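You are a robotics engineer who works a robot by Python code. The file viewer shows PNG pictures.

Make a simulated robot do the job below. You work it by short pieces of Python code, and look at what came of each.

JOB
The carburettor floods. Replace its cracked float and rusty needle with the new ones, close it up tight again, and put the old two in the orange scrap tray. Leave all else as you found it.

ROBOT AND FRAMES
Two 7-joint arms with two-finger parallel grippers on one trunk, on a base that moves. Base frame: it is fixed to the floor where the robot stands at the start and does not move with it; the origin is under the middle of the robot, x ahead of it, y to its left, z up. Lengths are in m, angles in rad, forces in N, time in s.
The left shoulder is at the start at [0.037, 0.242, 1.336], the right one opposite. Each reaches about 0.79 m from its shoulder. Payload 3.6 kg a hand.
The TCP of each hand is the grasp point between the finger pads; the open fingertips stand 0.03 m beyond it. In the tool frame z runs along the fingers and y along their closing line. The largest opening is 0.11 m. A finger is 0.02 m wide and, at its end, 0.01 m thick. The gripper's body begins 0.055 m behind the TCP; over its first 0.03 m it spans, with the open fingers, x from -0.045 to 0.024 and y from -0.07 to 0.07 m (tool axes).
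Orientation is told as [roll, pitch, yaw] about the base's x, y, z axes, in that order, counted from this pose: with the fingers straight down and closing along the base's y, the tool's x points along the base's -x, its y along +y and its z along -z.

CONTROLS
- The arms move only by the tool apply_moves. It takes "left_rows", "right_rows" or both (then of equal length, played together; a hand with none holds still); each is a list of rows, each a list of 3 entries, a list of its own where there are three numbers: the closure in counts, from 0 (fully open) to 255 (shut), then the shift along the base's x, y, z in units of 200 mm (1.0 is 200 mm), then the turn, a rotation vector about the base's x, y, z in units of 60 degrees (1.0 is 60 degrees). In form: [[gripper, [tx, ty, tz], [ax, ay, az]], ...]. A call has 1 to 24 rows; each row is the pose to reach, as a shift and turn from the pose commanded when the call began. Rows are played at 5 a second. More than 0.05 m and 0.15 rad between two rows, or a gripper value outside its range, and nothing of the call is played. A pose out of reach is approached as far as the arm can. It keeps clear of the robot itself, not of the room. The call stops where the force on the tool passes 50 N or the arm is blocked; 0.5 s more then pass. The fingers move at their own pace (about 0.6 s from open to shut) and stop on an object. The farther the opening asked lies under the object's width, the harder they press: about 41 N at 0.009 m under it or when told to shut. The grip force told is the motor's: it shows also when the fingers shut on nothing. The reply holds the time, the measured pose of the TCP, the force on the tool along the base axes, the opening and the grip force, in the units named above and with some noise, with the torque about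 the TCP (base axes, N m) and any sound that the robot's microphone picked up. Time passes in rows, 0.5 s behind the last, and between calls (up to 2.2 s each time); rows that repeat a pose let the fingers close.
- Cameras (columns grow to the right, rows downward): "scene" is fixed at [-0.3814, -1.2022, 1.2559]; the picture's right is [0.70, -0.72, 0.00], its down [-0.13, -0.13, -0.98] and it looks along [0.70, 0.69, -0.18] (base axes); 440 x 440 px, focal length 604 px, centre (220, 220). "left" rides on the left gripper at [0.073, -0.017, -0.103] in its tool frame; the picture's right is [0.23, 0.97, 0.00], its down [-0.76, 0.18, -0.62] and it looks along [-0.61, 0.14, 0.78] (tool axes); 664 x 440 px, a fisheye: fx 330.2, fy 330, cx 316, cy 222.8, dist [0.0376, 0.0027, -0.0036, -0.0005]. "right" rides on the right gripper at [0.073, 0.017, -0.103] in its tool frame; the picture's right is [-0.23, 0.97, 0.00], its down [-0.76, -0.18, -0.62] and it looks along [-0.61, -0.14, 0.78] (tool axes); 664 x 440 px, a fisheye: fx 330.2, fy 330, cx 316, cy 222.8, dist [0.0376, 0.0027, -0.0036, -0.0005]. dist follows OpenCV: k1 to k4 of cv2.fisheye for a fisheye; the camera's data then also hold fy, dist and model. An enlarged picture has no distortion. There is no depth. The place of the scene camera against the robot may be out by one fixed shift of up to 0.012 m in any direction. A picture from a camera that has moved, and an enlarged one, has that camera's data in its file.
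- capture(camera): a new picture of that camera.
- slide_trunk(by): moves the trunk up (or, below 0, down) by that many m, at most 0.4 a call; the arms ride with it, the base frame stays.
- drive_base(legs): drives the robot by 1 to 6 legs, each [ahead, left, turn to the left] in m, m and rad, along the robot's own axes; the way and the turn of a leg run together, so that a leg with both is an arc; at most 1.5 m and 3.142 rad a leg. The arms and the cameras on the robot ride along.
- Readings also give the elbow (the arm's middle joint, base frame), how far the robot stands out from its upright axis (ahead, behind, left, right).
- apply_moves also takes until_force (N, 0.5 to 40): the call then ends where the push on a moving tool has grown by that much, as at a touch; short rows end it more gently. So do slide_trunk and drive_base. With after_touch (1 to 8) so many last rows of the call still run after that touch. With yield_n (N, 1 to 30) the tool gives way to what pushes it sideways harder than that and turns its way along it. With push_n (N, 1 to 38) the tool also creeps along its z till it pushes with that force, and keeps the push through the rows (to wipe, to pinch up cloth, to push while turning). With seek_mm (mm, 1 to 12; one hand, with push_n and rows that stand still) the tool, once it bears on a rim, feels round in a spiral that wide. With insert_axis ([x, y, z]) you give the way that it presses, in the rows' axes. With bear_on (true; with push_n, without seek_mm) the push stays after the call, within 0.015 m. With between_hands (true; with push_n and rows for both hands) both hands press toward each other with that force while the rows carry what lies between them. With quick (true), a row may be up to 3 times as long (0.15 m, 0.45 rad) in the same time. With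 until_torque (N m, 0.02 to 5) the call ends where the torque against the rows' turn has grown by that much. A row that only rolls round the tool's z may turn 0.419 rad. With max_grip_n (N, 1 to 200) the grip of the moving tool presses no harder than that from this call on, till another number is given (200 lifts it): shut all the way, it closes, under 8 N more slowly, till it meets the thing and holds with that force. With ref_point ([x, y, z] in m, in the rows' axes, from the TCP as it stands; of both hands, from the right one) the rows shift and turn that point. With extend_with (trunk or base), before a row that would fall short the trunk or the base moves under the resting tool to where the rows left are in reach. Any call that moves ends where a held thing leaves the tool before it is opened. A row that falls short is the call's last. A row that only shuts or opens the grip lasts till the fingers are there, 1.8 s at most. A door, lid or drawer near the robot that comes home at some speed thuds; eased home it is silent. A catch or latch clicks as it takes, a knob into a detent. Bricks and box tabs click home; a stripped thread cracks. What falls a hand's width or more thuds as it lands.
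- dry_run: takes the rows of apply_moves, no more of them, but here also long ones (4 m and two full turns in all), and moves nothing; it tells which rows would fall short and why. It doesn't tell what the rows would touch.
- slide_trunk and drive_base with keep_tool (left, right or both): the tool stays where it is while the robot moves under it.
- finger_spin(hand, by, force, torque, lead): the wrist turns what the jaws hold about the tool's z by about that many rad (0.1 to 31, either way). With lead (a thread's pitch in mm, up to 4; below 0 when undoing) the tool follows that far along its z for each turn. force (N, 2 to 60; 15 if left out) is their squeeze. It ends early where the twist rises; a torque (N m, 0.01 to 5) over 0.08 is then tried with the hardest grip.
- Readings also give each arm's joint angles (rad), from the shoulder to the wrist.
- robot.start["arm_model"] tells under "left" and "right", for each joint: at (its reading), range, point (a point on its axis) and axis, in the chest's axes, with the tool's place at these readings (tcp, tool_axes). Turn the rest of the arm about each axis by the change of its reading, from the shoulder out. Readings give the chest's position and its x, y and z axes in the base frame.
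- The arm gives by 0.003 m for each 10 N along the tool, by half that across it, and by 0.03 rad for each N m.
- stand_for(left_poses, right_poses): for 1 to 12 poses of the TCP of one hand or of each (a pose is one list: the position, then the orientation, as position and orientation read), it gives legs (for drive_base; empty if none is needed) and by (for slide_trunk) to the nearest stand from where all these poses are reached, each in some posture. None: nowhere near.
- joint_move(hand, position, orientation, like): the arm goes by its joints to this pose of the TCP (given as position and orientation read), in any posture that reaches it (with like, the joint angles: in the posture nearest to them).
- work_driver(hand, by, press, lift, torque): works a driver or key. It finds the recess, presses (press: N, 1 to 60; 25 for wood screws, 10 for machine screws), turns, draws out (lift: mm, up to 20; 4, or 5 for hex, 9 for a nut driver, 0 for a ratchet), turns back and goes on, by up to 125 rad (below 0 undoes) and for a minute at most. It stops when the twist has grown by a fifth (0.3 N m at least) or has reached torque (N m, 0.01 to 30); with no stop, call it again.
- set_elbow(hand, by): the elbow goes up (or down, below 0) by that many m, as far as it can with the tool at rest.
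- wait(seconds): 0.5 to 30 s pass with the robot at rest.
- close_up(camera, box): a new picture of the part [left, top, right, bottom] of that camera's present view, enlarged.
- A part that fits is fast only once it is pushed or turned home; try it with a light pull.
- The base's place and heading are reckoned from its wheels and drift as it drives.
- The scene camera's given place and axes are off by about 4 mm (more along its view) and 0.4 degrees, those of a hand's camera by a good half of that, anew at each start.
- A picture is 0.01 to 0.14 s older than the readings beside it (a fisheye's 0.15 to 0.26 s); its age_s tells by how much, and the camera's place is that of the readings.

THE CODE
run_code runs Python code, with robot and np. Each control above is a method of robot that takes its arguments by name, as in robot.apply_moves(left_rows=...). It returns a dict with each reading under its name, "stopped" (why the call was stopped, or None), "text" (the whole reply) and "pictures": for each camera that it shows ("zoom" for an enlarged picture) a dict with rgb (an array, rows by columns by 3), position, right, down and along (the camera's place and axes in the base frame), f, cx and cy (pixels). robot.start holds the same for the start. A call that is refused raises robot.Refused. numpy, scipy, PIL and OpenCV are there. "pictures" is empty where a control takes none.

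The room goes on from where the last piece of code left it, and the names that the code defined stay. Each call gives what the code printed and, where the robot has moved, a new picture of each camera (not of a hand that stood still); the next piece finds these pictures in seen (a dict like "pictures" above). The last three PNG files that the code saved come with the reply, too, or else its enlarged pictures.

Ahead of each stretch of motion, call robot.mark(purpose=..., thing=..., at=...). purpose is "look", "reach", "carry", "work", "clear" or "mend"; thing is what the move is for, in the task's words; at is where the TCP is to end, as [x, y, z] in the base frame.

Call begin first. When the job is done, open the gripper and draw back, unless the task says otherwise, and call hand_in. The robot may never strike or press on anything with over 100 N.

Request:
begin()

```text
The code runs in /workdir/runs/start0.
time_s: 0.0
left_position: [0.3476, -0.0179, 1.1642]
left_orientation: [0.0, 0.0, 0.0]
left_wrist_force: [0.7, -1.2, -0.8]
left_wrist_torque: [0.0, 0.0, -0.01]
left_opening: 0.1099
left_grip_force: 0.0
left_joint angles: [1.827, 0.178, -1.719, 1.864, 2.251, -1.688, 2.168]
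left_elbow: [0.3433, 0.2702, 1.3975]
right_position: [0.1497, -0.5812, 1.158]
right_orientation: [-0.001, 0.001, -0.001]
right_wrist_force: [-0.1, -0.4, -0.5]
right_wrist_torque: [-0.01, 0.04, 0.01]
right_opening: 0.1102
right_grip_force: 0.0
right_joint angles: [1.492, 0.279, 1.484, 2.073, 0.871, 2.154, 0.051]
right_elbow: [0.3275, -0.3565, 1.3033]
trunk travel left (down, up): [-0.45, 0.313]
robot x, y, heading: [-0.0007, -0.0018, 0.001]
stands out: [0.417, 0.286, 0.326, 0.65]
chest position: [0.0188, -0.0006, 1.3362]
chest axes: [[0.9989, 0.0, -0.0472], [0.0, 1.0, 0.0002], [0.0472, -0.0002, 0.9989]]
at 0 s; pictures: scene, right, left
```

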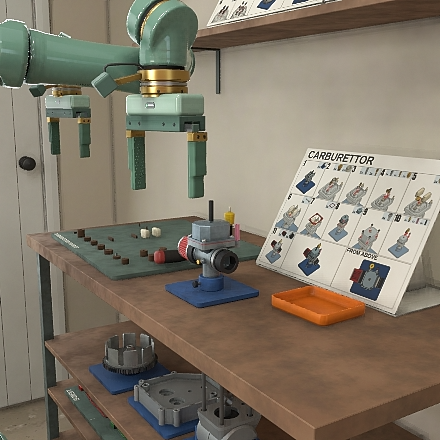

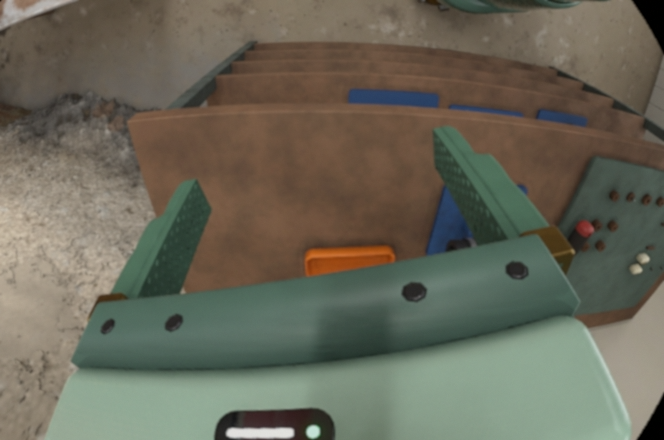

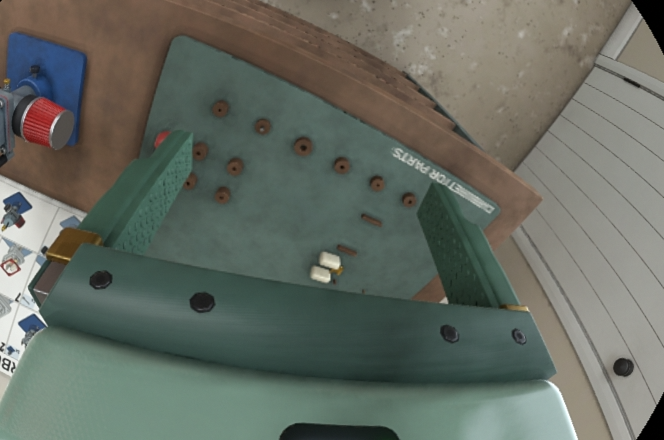

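```python
from PIL import Image
print(robot.start.keys())
for k,v in robot.start['pictures'].items():
    print(k,{a:(b if a!='rgb' else b.shape) for a,b in v.items()})
print(robot.start['arm_model'])
def cu(cam,box,name):
    r=robot.close_up(camera=cam,box=box)
    p=r['pictures']['zoom']
    Image.fromarray(p['rgb']).save(name)
    return p
p=cu('scene',[250,135,440,325],'chart.png')
print({a:(b if a!='rgb' else b.shape) for a,b in p.items()})
p=cu('scene',[150,185,270,305],'carb.png')
p=cu('scene',[50,190,190,300],'mat.png')
```

```text
dict_keys(['stopped', 'text', 'time_s', 'left_position', 'left_orientation', 'left_wrist_force', 'left_wrist_torque', 'left_opening', 'left_grip_force', 'left_joint angles', 'left_elbow', 'right_position', 'right_orientation', 'right_wrist_force', 'right_wrist_torque', 'right_opening', 'right_grip_force', 'right_joint angles', 'right_elbow', 'trunk travel left (down, up)', 'robot x, y, heading', 'stands out', 'chest position', 'chest axes', 'pictures', 'arm_model'])
scene {'position': array([-0.3814, -1.2022,  1.2559]), 'right': array([ 0.6988, -0.7153,  0.    ]), 'down': array([-0.1321, -0.129 , -0.9828]), 'along': array([ 0.703 ,  0.6868, -0.1846]), 'f': 604.4, 'cx': 220.0, 'cy': 220.0, 'age_s': 0.026, 'rgb': (440, 440, 3)}
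right {'position': array([ 0.0782, -0.5627,  1.2593]), 'right': array([ 0.2276,  0.9737, -0.0022]), 'down': array([ 0.7613, -0.1766,  0.6238]), 'along': array([ 0.6071, -0.1437, -0.7816]), 'f': 330.2, 'cx': 316.0, 'cy': 222.8, 'fy': 330.0, 'dist': array([ 0.0376,  0.0027, -0.0036, -0.0005]), 'model': 'fisheye', 'age_s': 0.209, 'rgb': (440, 664, 3)}
left {'position': array([ 0.2745, -0.0341,  1.2678]), 'right': array([-2.257e-01,  9.743e-01, -2.000e-04]), 'down': array([0.7618, 0.1766, 0.6233]), 'along': array([ 0.6072,  0.1405, -0.7821]), 'f': 330.2, 'cx': 316.0, 'cy': 222.8, 'fy': 330.0, 'dist': array([ 0.0376,  0.0027, -0.0036, -0.0005]), 'model': 'fisheye', 'age_s': 0.167, 'rgb': (440, 664, 3)}
{'left': {'at': [1.82788, 0.17872, -1.71863, 1.86331, 2.25217, -1.68861, 2.16787], 'range': [[-1.15192, 2.96706], [-0.40143, 2.56563], [-2.56563, 2.56563], [0.03491, 2.51327], [-2.86234, 2.86234], [-2.86234, 2.86234], [-3.00197, 3.00197]], 'point': [[0.0195, 0.1739, 0.0002], [0.0195, 0.242, 0.0002], [0.1085, 0.2586, 0.0237], [0.3224, 0.2691, 0.0755], [0.3438, 0.1752, 0.0665], [0.329, -0.0173, 0.034], [0.3316, -0.0173, -0.0209]], 'axis': [[0.0, -1.0, 0.0002], [-0.2547, 0.0002, 0.967], [-0.9516, -0.1779, -0.2506], [0.2266, 0.1448, -0.9632], [0.0756, 0.9833, 0.1656], [-0.7389, 0.4871, 0.4657], [-0.0473, 0.0002, 0.9989]], 'slides': [False, False, False, False, False, False, False], 'tcp': [0.3379, -0.0174, -0.1558], 'tool_axes': [[-0.9989, 0.0001, -0.0473], [0.0001, 1.0, -0.0002], [0.0473, -0.0002, -0.9989]]}, 'right': {'at': [1.49208, 0.2789, 1.48283, 2.07363, 0.87109, 2.15426, 0.04992], 'range': [[-1.15192, 2.96706], [-0.40143, 2.56563], [-2.56563, 2.56563], [0.03491, 2.51327], [-2.86234, 2.86234], [-2.86234, 2.86234], [-3.00197, 3.00197]], 'point': [[0.0195, -0.1734, 0.0003], [0.0195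, -0.2415, 0.0003], [0.1092, -0.2672, -0.0068], [0.3107, -0.3553, -0.02], [0.2674, -0.4409, -0.0082], [0.1312, -0.5792, 0.0176], [0.1338, -0.5793, -0.0373]], 'axis': [[0.0, -1.0, 0.0002], [-0.0783, -0.0002, -0.9969], [0.9584, -0.2753, -0.0752], [-0.1021, -0.0847, -0.9912], [-0.6954, -0.7064, 0.132], [0.0665, -0.8661, -0.4954], [0.0472, -0.0025, -0.9989]], 'slides': [False, False, False, False, False, False, False], 'tcp': [0.1401, -0.5797, -0.1721], 'tool_axes': [[-0.9989, 0.0001, -0.0472], [0.0002, 1.0, -0.0025], [0.0472, -0.0025, -0.9989]]}}
{'position': array([-0.3814, -1.2022,  1.2559]), 'right': array([ 0.6988, -0.7153,  0.    ]), 'down': array([-0.1321, -0.129 , -0.9828]), 'along': array([ 0.703 ,  0.6868, -0.1846]), 'f': 1399.8, 'cx': -69.5, 'cy': 196.8, 'age_s': 0.026, 'rgb': (440, 440, 3)}
at 0 s; pictures: chart.png, carb.png, mat.png
```

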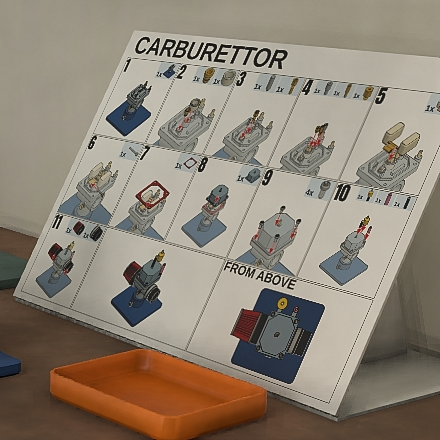

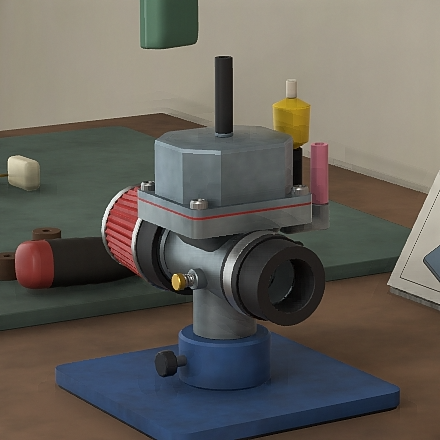

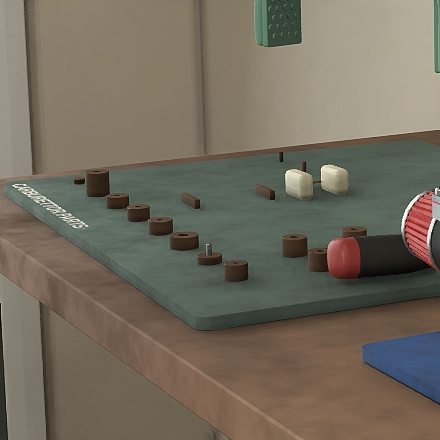

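```python
def cuz(cam,box,name,s=2):
    r=robot.close_up(camera=cam,box=box)
    p=r['pictures']['zoom']
    im=Image.fromarray(p['rgb'])
    im.resize((im.width*s,im.height*s),Image.LANCZOS).save(name)
    return p
cuz('scene',[290,155,365,230],'c1.png')
cuz('scene',[360,160,440,240],'c2.png')
cuz('scene',[275,190,350,265],'c3.png')
```

```text
at 0 s; pictures: c1.png, c2.png, c3.png
```

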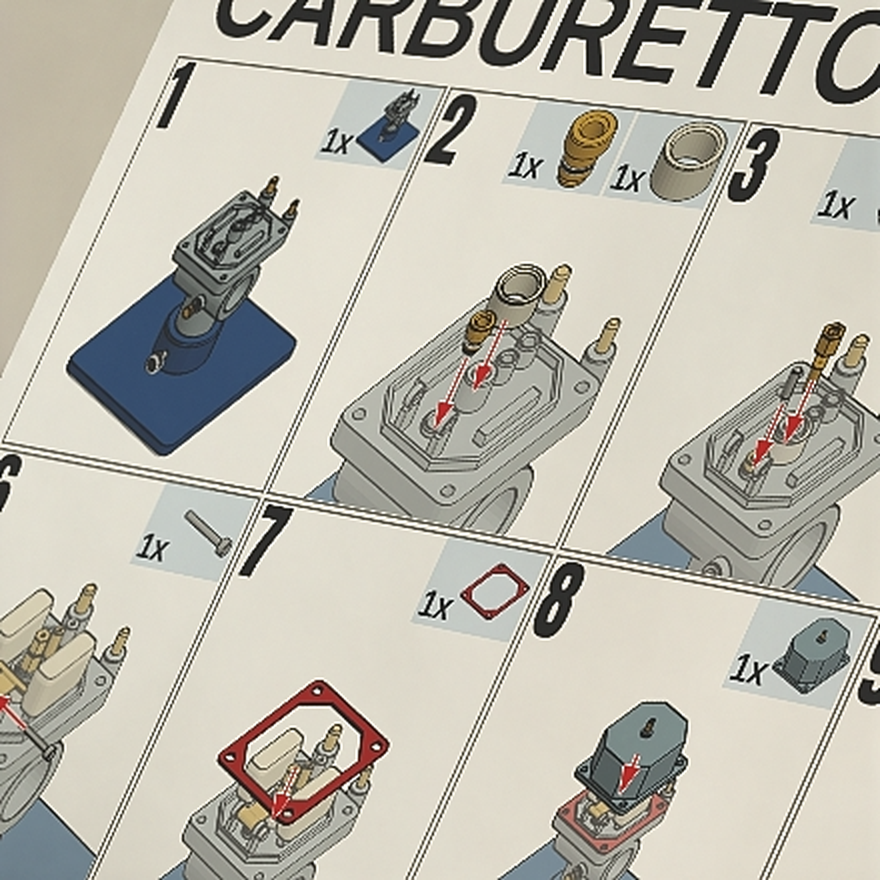

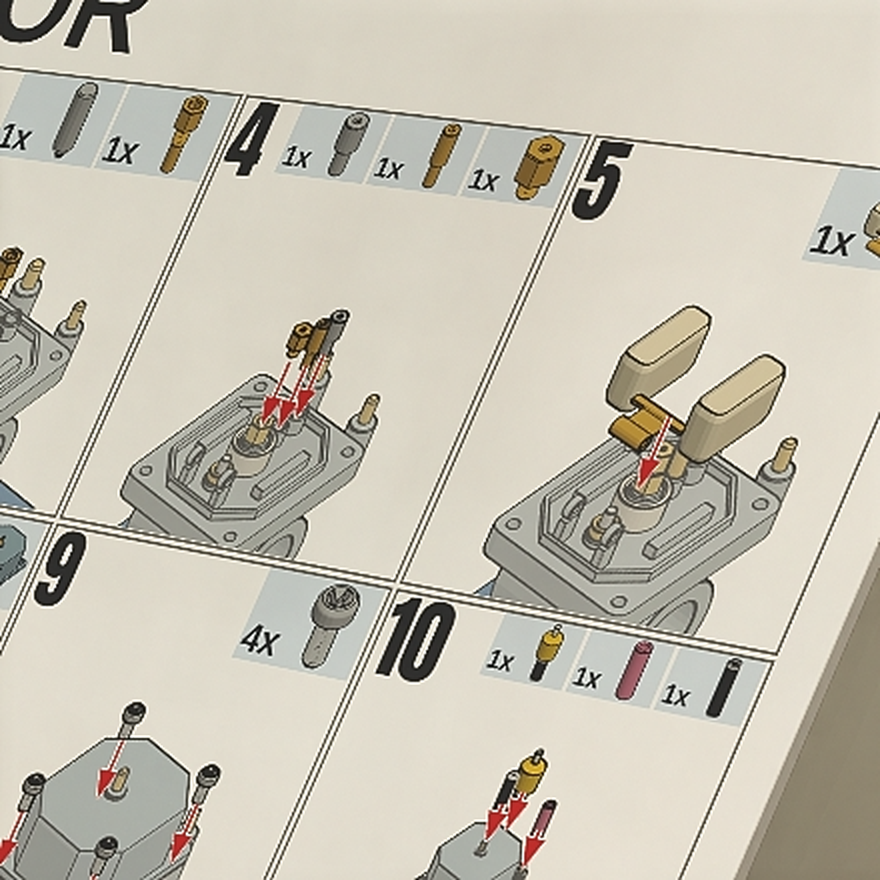

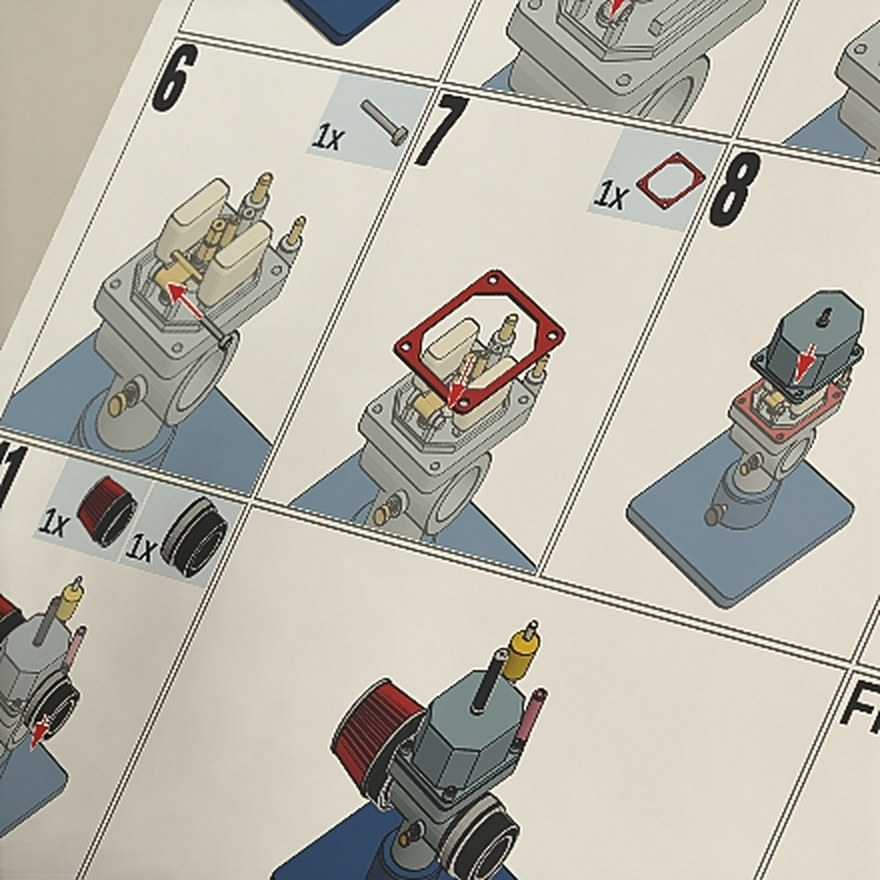

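```python
cuz('scene',[345,205,425,285],'c1.png')
cuz('left',[130,80,430,320],'c2.png')
cuz('left',[0,20,140,170],'c3.png')
```

```text
at 0 s; pictures: c1.png, c2.png, c3.png
```

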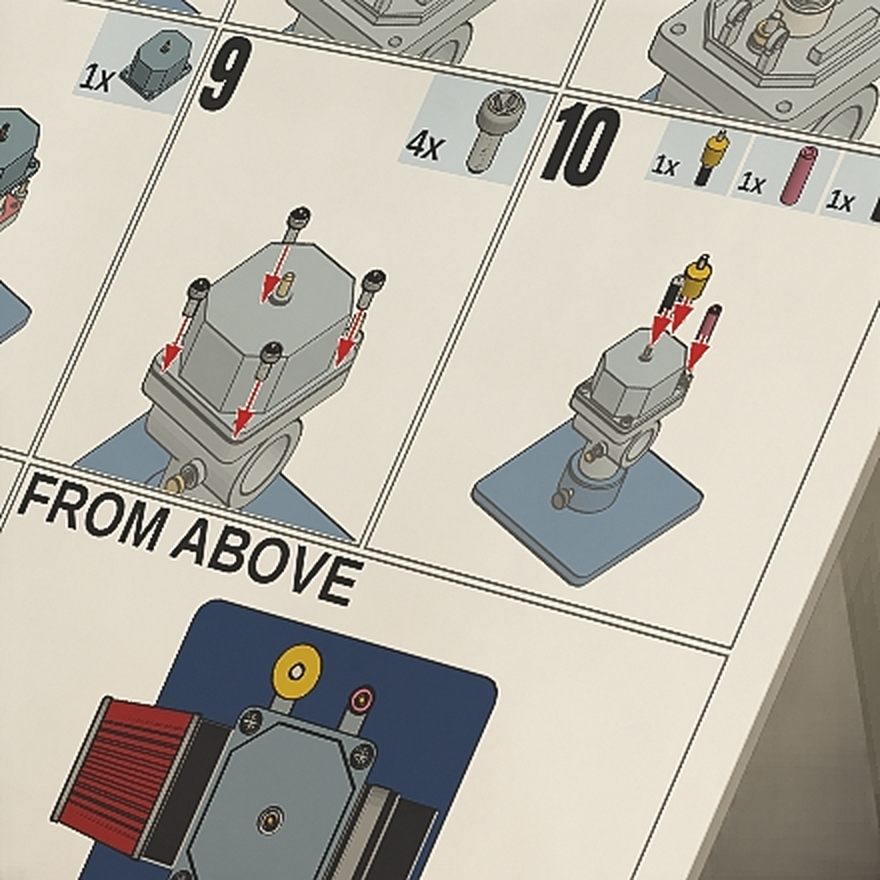

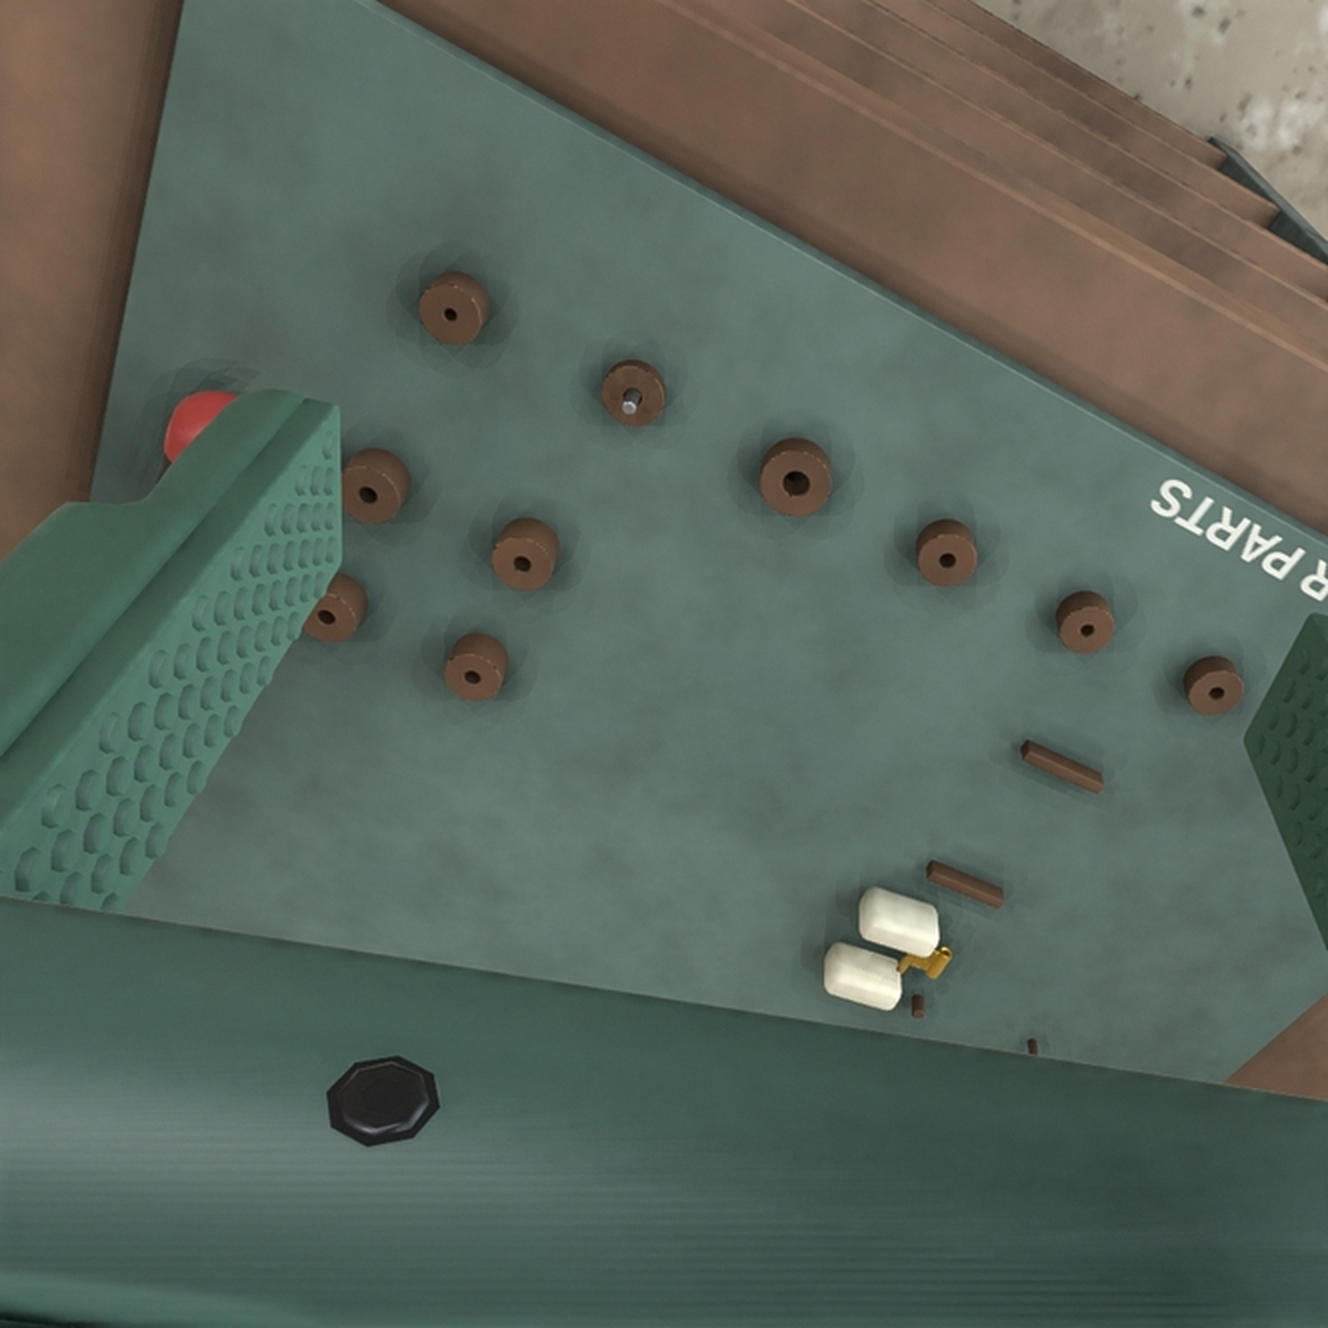

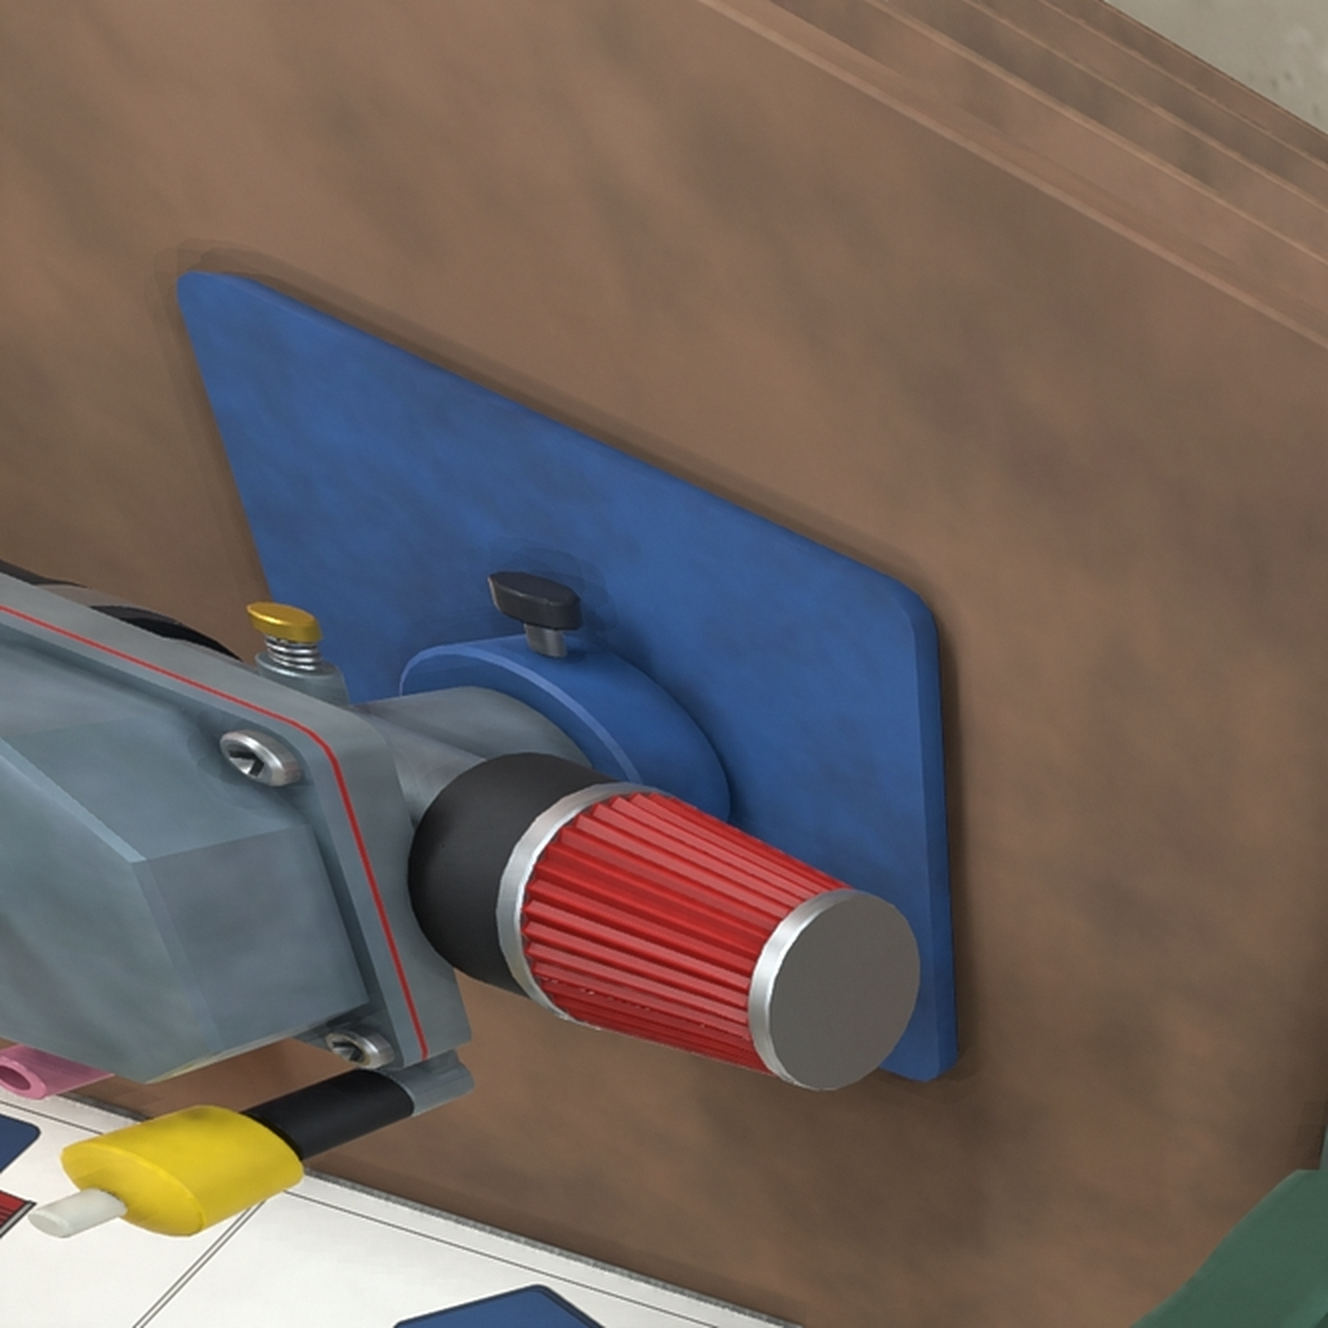

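```python
import cv2
from scipy.spatial.transform import Rotation as Rot
from PIL import ImageDraw
np.set_printoptions(precision=4,suppress=True)
def ray(p,u,v):
    f=p['f']; fy=p.get('fy',f)
    x=(u-p['cx'])/f; y=(v-p['cy'])/fy
    if p.get('model')=='fisheye':
        k=p['dist']; td=np.hypot(x,y); t=td
        for _ in range(20):
            t=t-(t*(1+k[0]*t**2+k[1]*t**4+k[2]*t**6+k[3]*t**8)-td)/(1+3*k[0]*t**2+5*k[1]*t**4+7*k[2]*t**6+9*k[3]*t**8)
        s=np.sin(t)/max(td,1e-9)
        d=np.array([x*s,y*s,np.cos(t)])
    else:
        d=np.array([x,y,1.])
    w=d[0]*np.array(p['right'])+d[1]*np.array(p['down'])+d[2]*np.array(p['along'])
    return np.array(p['position']),w/np.linalg.norm(w)
def proj(p,X):
    d=np.array(X)-np.array(p['position'])
    x,y,z=d@p['right'],d@p['down'],d@p['along']
    f=p['f']; fy=p.get('fy',f)
    if p.get('model')=='fisheye':
        k=p['dist']; r=np.hypot(x,y); t=np.arctan2(r,z)
        td=t*(1+k[0]*t**2+k[1]*t**4+k[2]*t**6+k[3]*t**8)
        return np.array([p['cx']+f*td*x/max(r,1e-9),p['cy']+fy*td*y/max(r,1e-9)])
    return np.array([p['cx']+f*x/z,p['cy']+fy*y/z])
def onz(p,u,v,z):
    o,d=ray(p,u,v); return o+d*(z-o[2])/d[2]
def tri(*obs):
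    A=np.zeros((3,3));b=np.zeros(3);R=[]
    for p,u,v in obs:
        o,d=ray(p,u,v);M=np.eye(3)-np.outer(d,d);A+=M;b+=M@o;R.append((o,M))
    X=np.linalg.solve(A,b)
    return X,[round(float(np.linalg.norm(M@(X-o))),4) for o,M in R]
Z={}
def zoom(cam,box,name,size=None):
    # returns picture dict scaled so that pixel coords in the saved png are valid
    r=robot.close_up(camera=cam,box=[int(b) for b in box])
    p=dict(r['pictures']['zoom'])
    im=Image.fromarray(p['rgb'])
    s=1 if size is None else size/im.width
    if size is None and im.width<600: s=2
    if s!=1:
        im=im.resize((int(round(im.width*s)),int(round(im.height*s))),Image.LANCZOS)
        p['f']=p['f']*s; p['cx']=p['cx']*s; p['cy']=p['cy']*s
        if 'fy' in p: p['fy']=p['fy']*s
    p['rgb']=np.array(im); im.save(name+'.png'); Z[name]=p
    return p
S0=robot.start['pictures']
p=zoom('right',[530,140,664,290],'r_mat')
print({a:(b if a!='rgb' else b.shape) for a,b in p.items()})
zoom('right',[290,170,540,300],'r_carb')
zoom('scene',[130,215,205,290],'s_drv')
```

```text
{'position': array([ 0.0782, -0.5627,  1.2593]), 'right': array([ 0.2276,  0.9737, -0.0022]), 'down': array([ 0.7613, -0.1766,  0.6238]), 'along': array([ 0.6071, -0.1437, -0.7816]), 'f': 716.6, 'cx': -531.6, 'cy': 360.0, 'age_s': 0.209, 'rgb': (664, 664, 3)}
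at 0 s; pictures: r_mat.png, r_carb.png, s_drv.png
```

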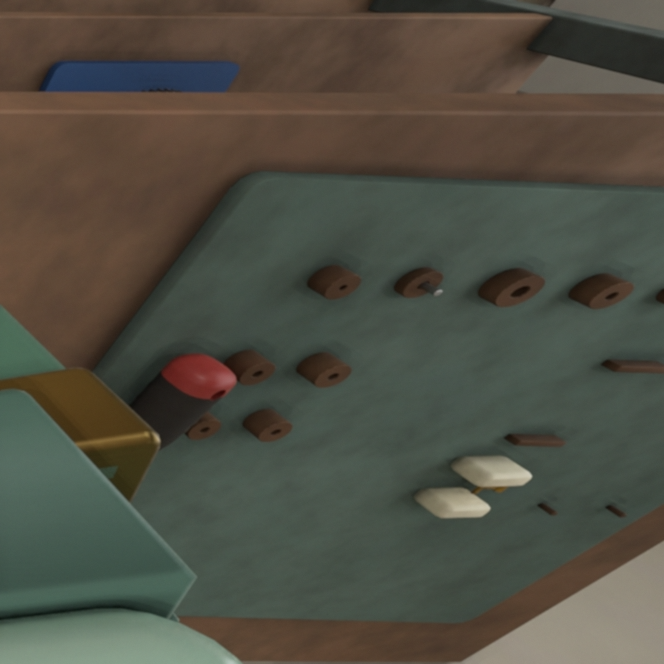

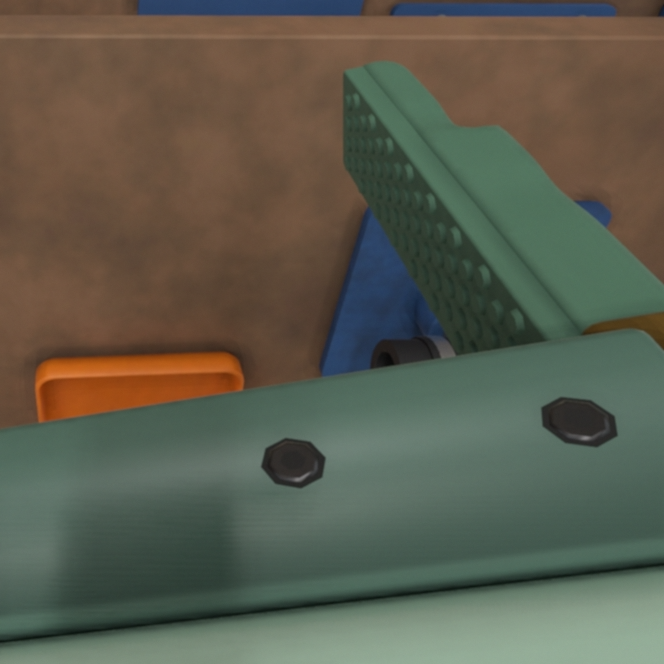

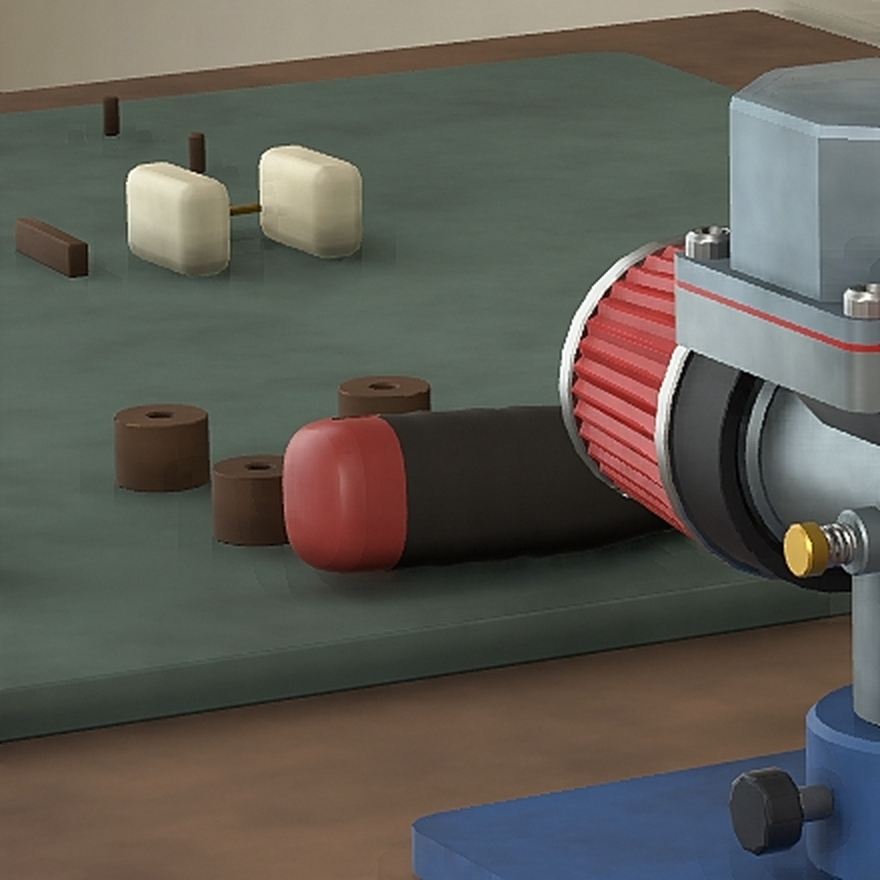

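```python
zoom('left',[130,80,430,320],'l_mat',900)
zoom('left',[0,20,140,170],'l_carb',900)
zoom('scene',[175,195,250,270],'s_carb')
```

```text
at 0 s; pictures: l_mat.png, l_carb.png, s_carb.png
```

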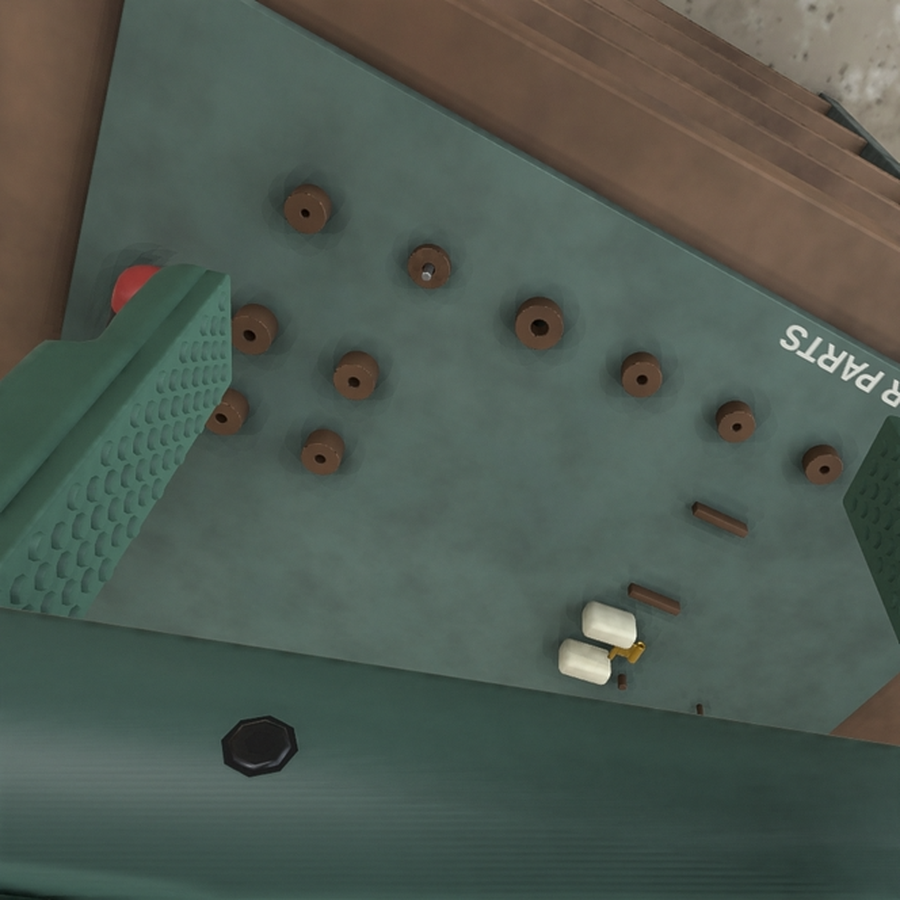

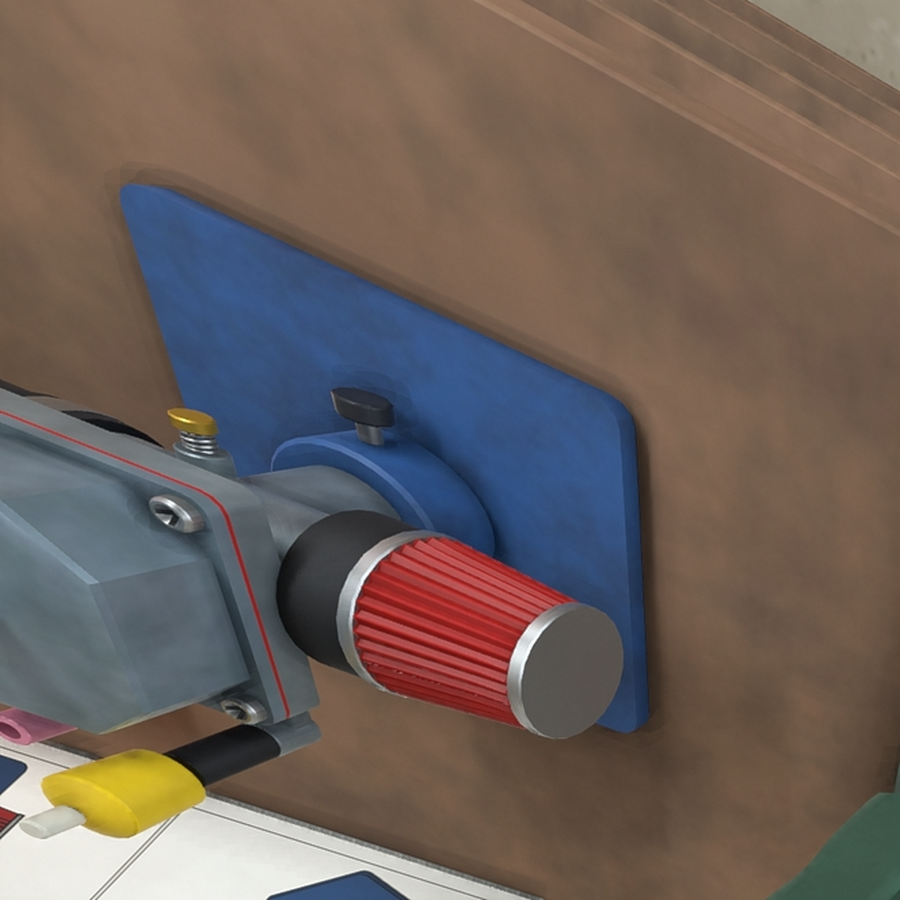

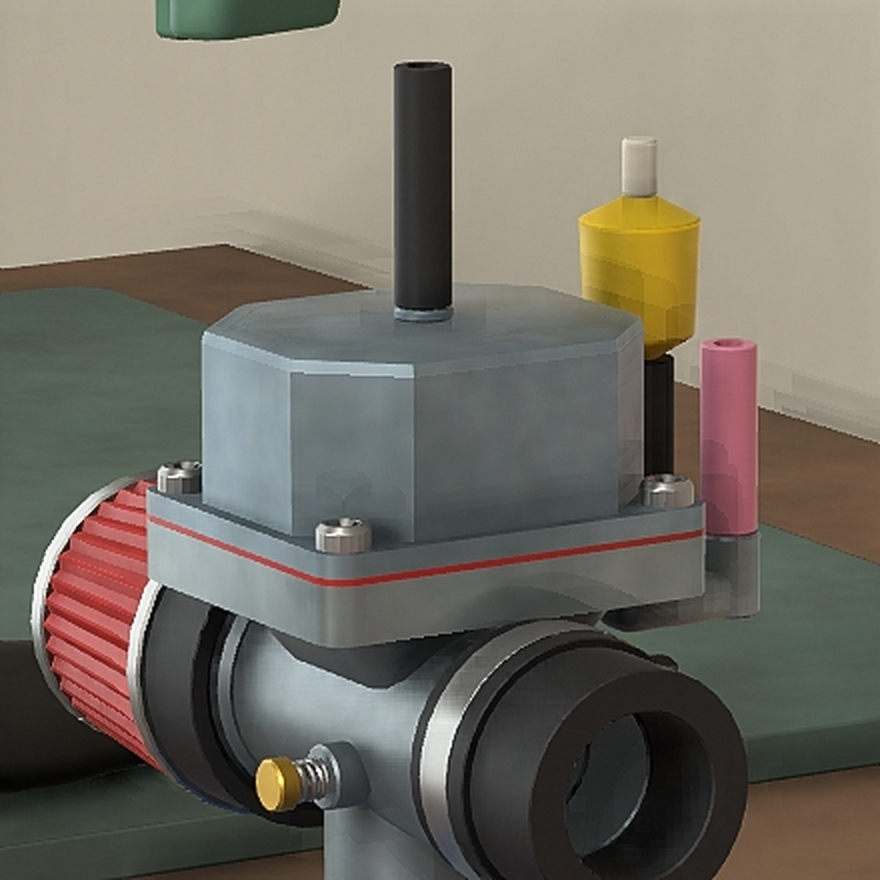

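```python
zoom('scene',[70,205,160,295],'s_mat')
zoom('scene',[160,240,380,350],'s_base')
```

```text
at 0 s; pictures: s_mat.png, s_base.png
```

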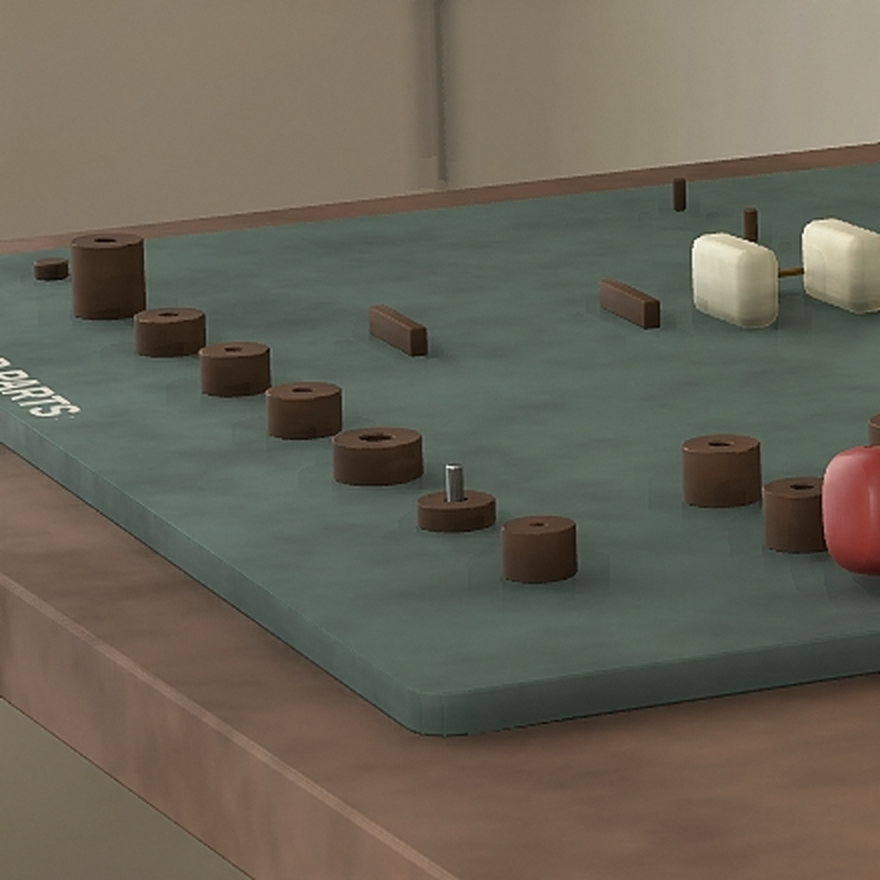

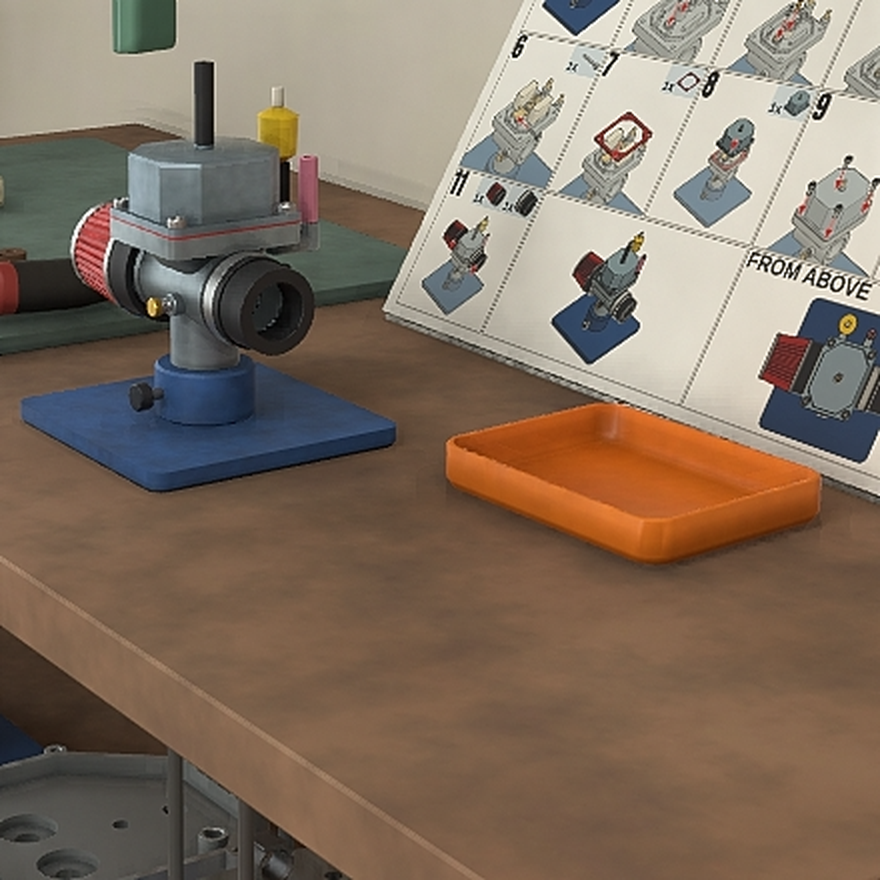

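```python
L,Rr,Sm,Sc,Lc,Sd,Sb=Z['l_mat'],Z['r_mat'],Z['s_mat'],Z['s_carb'],Z['l_carb'],Z['s_drv'],Z['s_base']
pts={'pinholder':[(L,305,213),(Rr,342,287),(Sm,539,524)],
'needle':[(L,427,275),(Rr,438,292),(Sm,455,466)],
'h3':[(L,539,327),(Rr,520,291),(Sm,376,437)],
'h4':[(L,642,379),(Rr,612,295),(Sm,303,390)],
'sh_a':[(L,249,335),(Rr,257,373),(Sm,802,487)],
'sh_b':[(L,353,382),(Rr,331,376),(Sm,720,443)],
'sh_c':[(L,320,459),(Rr,274,431),(Sd,384,386)],
'sh_d':[(L,221,418),(Rr,208,431)],
'peg':[(L,622,686),(Rr,553,512),(Sm,750,210)],
'scrFL':[(Lc,168,511),(Sc,180,466)],
'ytop':[(Lc,31,827),(Sc,639,139)],
'pink':[(Lc,12,727),(Sc,729,343)],
'knob':[(Lc,189,415),(Sc,270,785)],
}
for k,v in pts.items():
    print(k,tri(*v), tri(*v[:2])[0])
```

```text
pinholder (array([ 0.4177, -0.1171,  0.9104]), [0.0029, 0.0063, 0.0069]) [ 0.4191 -0.1156  0.9023]
needle (array([ 0.4319, -0.0645,  0.913 ]), [0.0029, 0.0062, 0.0069]) [ 0.4335 -0.0621  0.9047]
h3 (array([ 0.446 , -0.0125,  0.9093]), [0.0027, 0.0065, 0.0067]) [ 0.4483 -0.009   0.9003]
h4 (array([0.4602, 0.0395, 0.9106]), [0.0027, 0.0065, 0.0066]) [0.463  0.0444 0.9013]
sh_a (array([ 0.4781, -0.139 ,  0.9122]), [0.0028, 0.0062, 0.0071]) [ 0.48   -0.1378  0.9046]
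sh_b (array([ 0.4915, -0.0917,  0.9125]), [0.0028, 0.0065, 0.0072]) [ 0.4941 -0.0898  0.9041]
sh_c (array([ 0.5394, -0.1047,  0.9122]), [0.0028, 0.0066, 0.0076]) [ 0.5421 -0.1029  0.9041]
sh_d (array([ 0.5272, -0.1506,  0.907 ]), [0.0009, 0.0009]) [ 0.5272 -0.1506  0.907 ]
peg (array([0.6406, 0.082 , 0.9329]), [0.0031, 0.0056, 0.0032]) [0.6352 0.0802 0.9368]
scrFL (array([ 0.4   , -0.3537,  1.007 ]), [0.0045, 0.0045]) [ 0.4    -0.3537  1.007 ]
ytop (array([ 0.479 , -0.3845,  1.0552]), [0.005, 0.005]) [ 0.479  -0.3845  1.0552]
pink (array([ 0.469 , -0.4141,  1.0253]), [0.0053, 0.0053]) [ 0.469  -0.4141  1.0253]
knob (array([ 0.3895, -0.3861,  0.9607]), [0.0041, 0.0041]) [ 0.3895 -0.3861  0.9607]
at 0 s; pictures: none, as the robot has not moved
```

```python
zoom('scene',[118,110,218,210],'s_rf')
zoom('scene',[30,90,105,165],'s_lf')
zoom('scene',[0,0,440,440],'s_all')
for nm,tcp in (('s_rf',robot.start['right_position']),('s_lf',robot.start['left_position'])):
    for sy in (-1,1):
        for sx in (-1,1):
            print(nm,sy,sx,proj(Z[nm],np.array(tcp)+[sx*0.01,sy*0.055,-0.03]),proj(Z[nm],np.array(tcp)+[sx*0.01,sy*0.065,-0.03]))
```

```text
s_rf -1 -1 [619.4704 857.6694] [666.2932 865.5781]
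s_rf -1 1 [718.1817 841.8985] [765.0294 849.528 ]
s_rf 1 -1 [154.1122 779.0665] [115.856  772.6047]
s_rf 1 1 [251.7702 765.9406] [213.3623 759.6857]
s_lf -1 -1 [568.0515 866.778 ] [598.3759 870.3453]
s_lf -1 1 [661.0088 859.585 ] [691.495  863.0763]
s_lf 1 -1 [254.4179 829.8831] [227.6013 826.7285]
s_lf 1 1 [345.4995 823.4526] [318.5053 820.3612]
at 0 s; pictures: s_rf.png, s_lf.png, s_all.png
```

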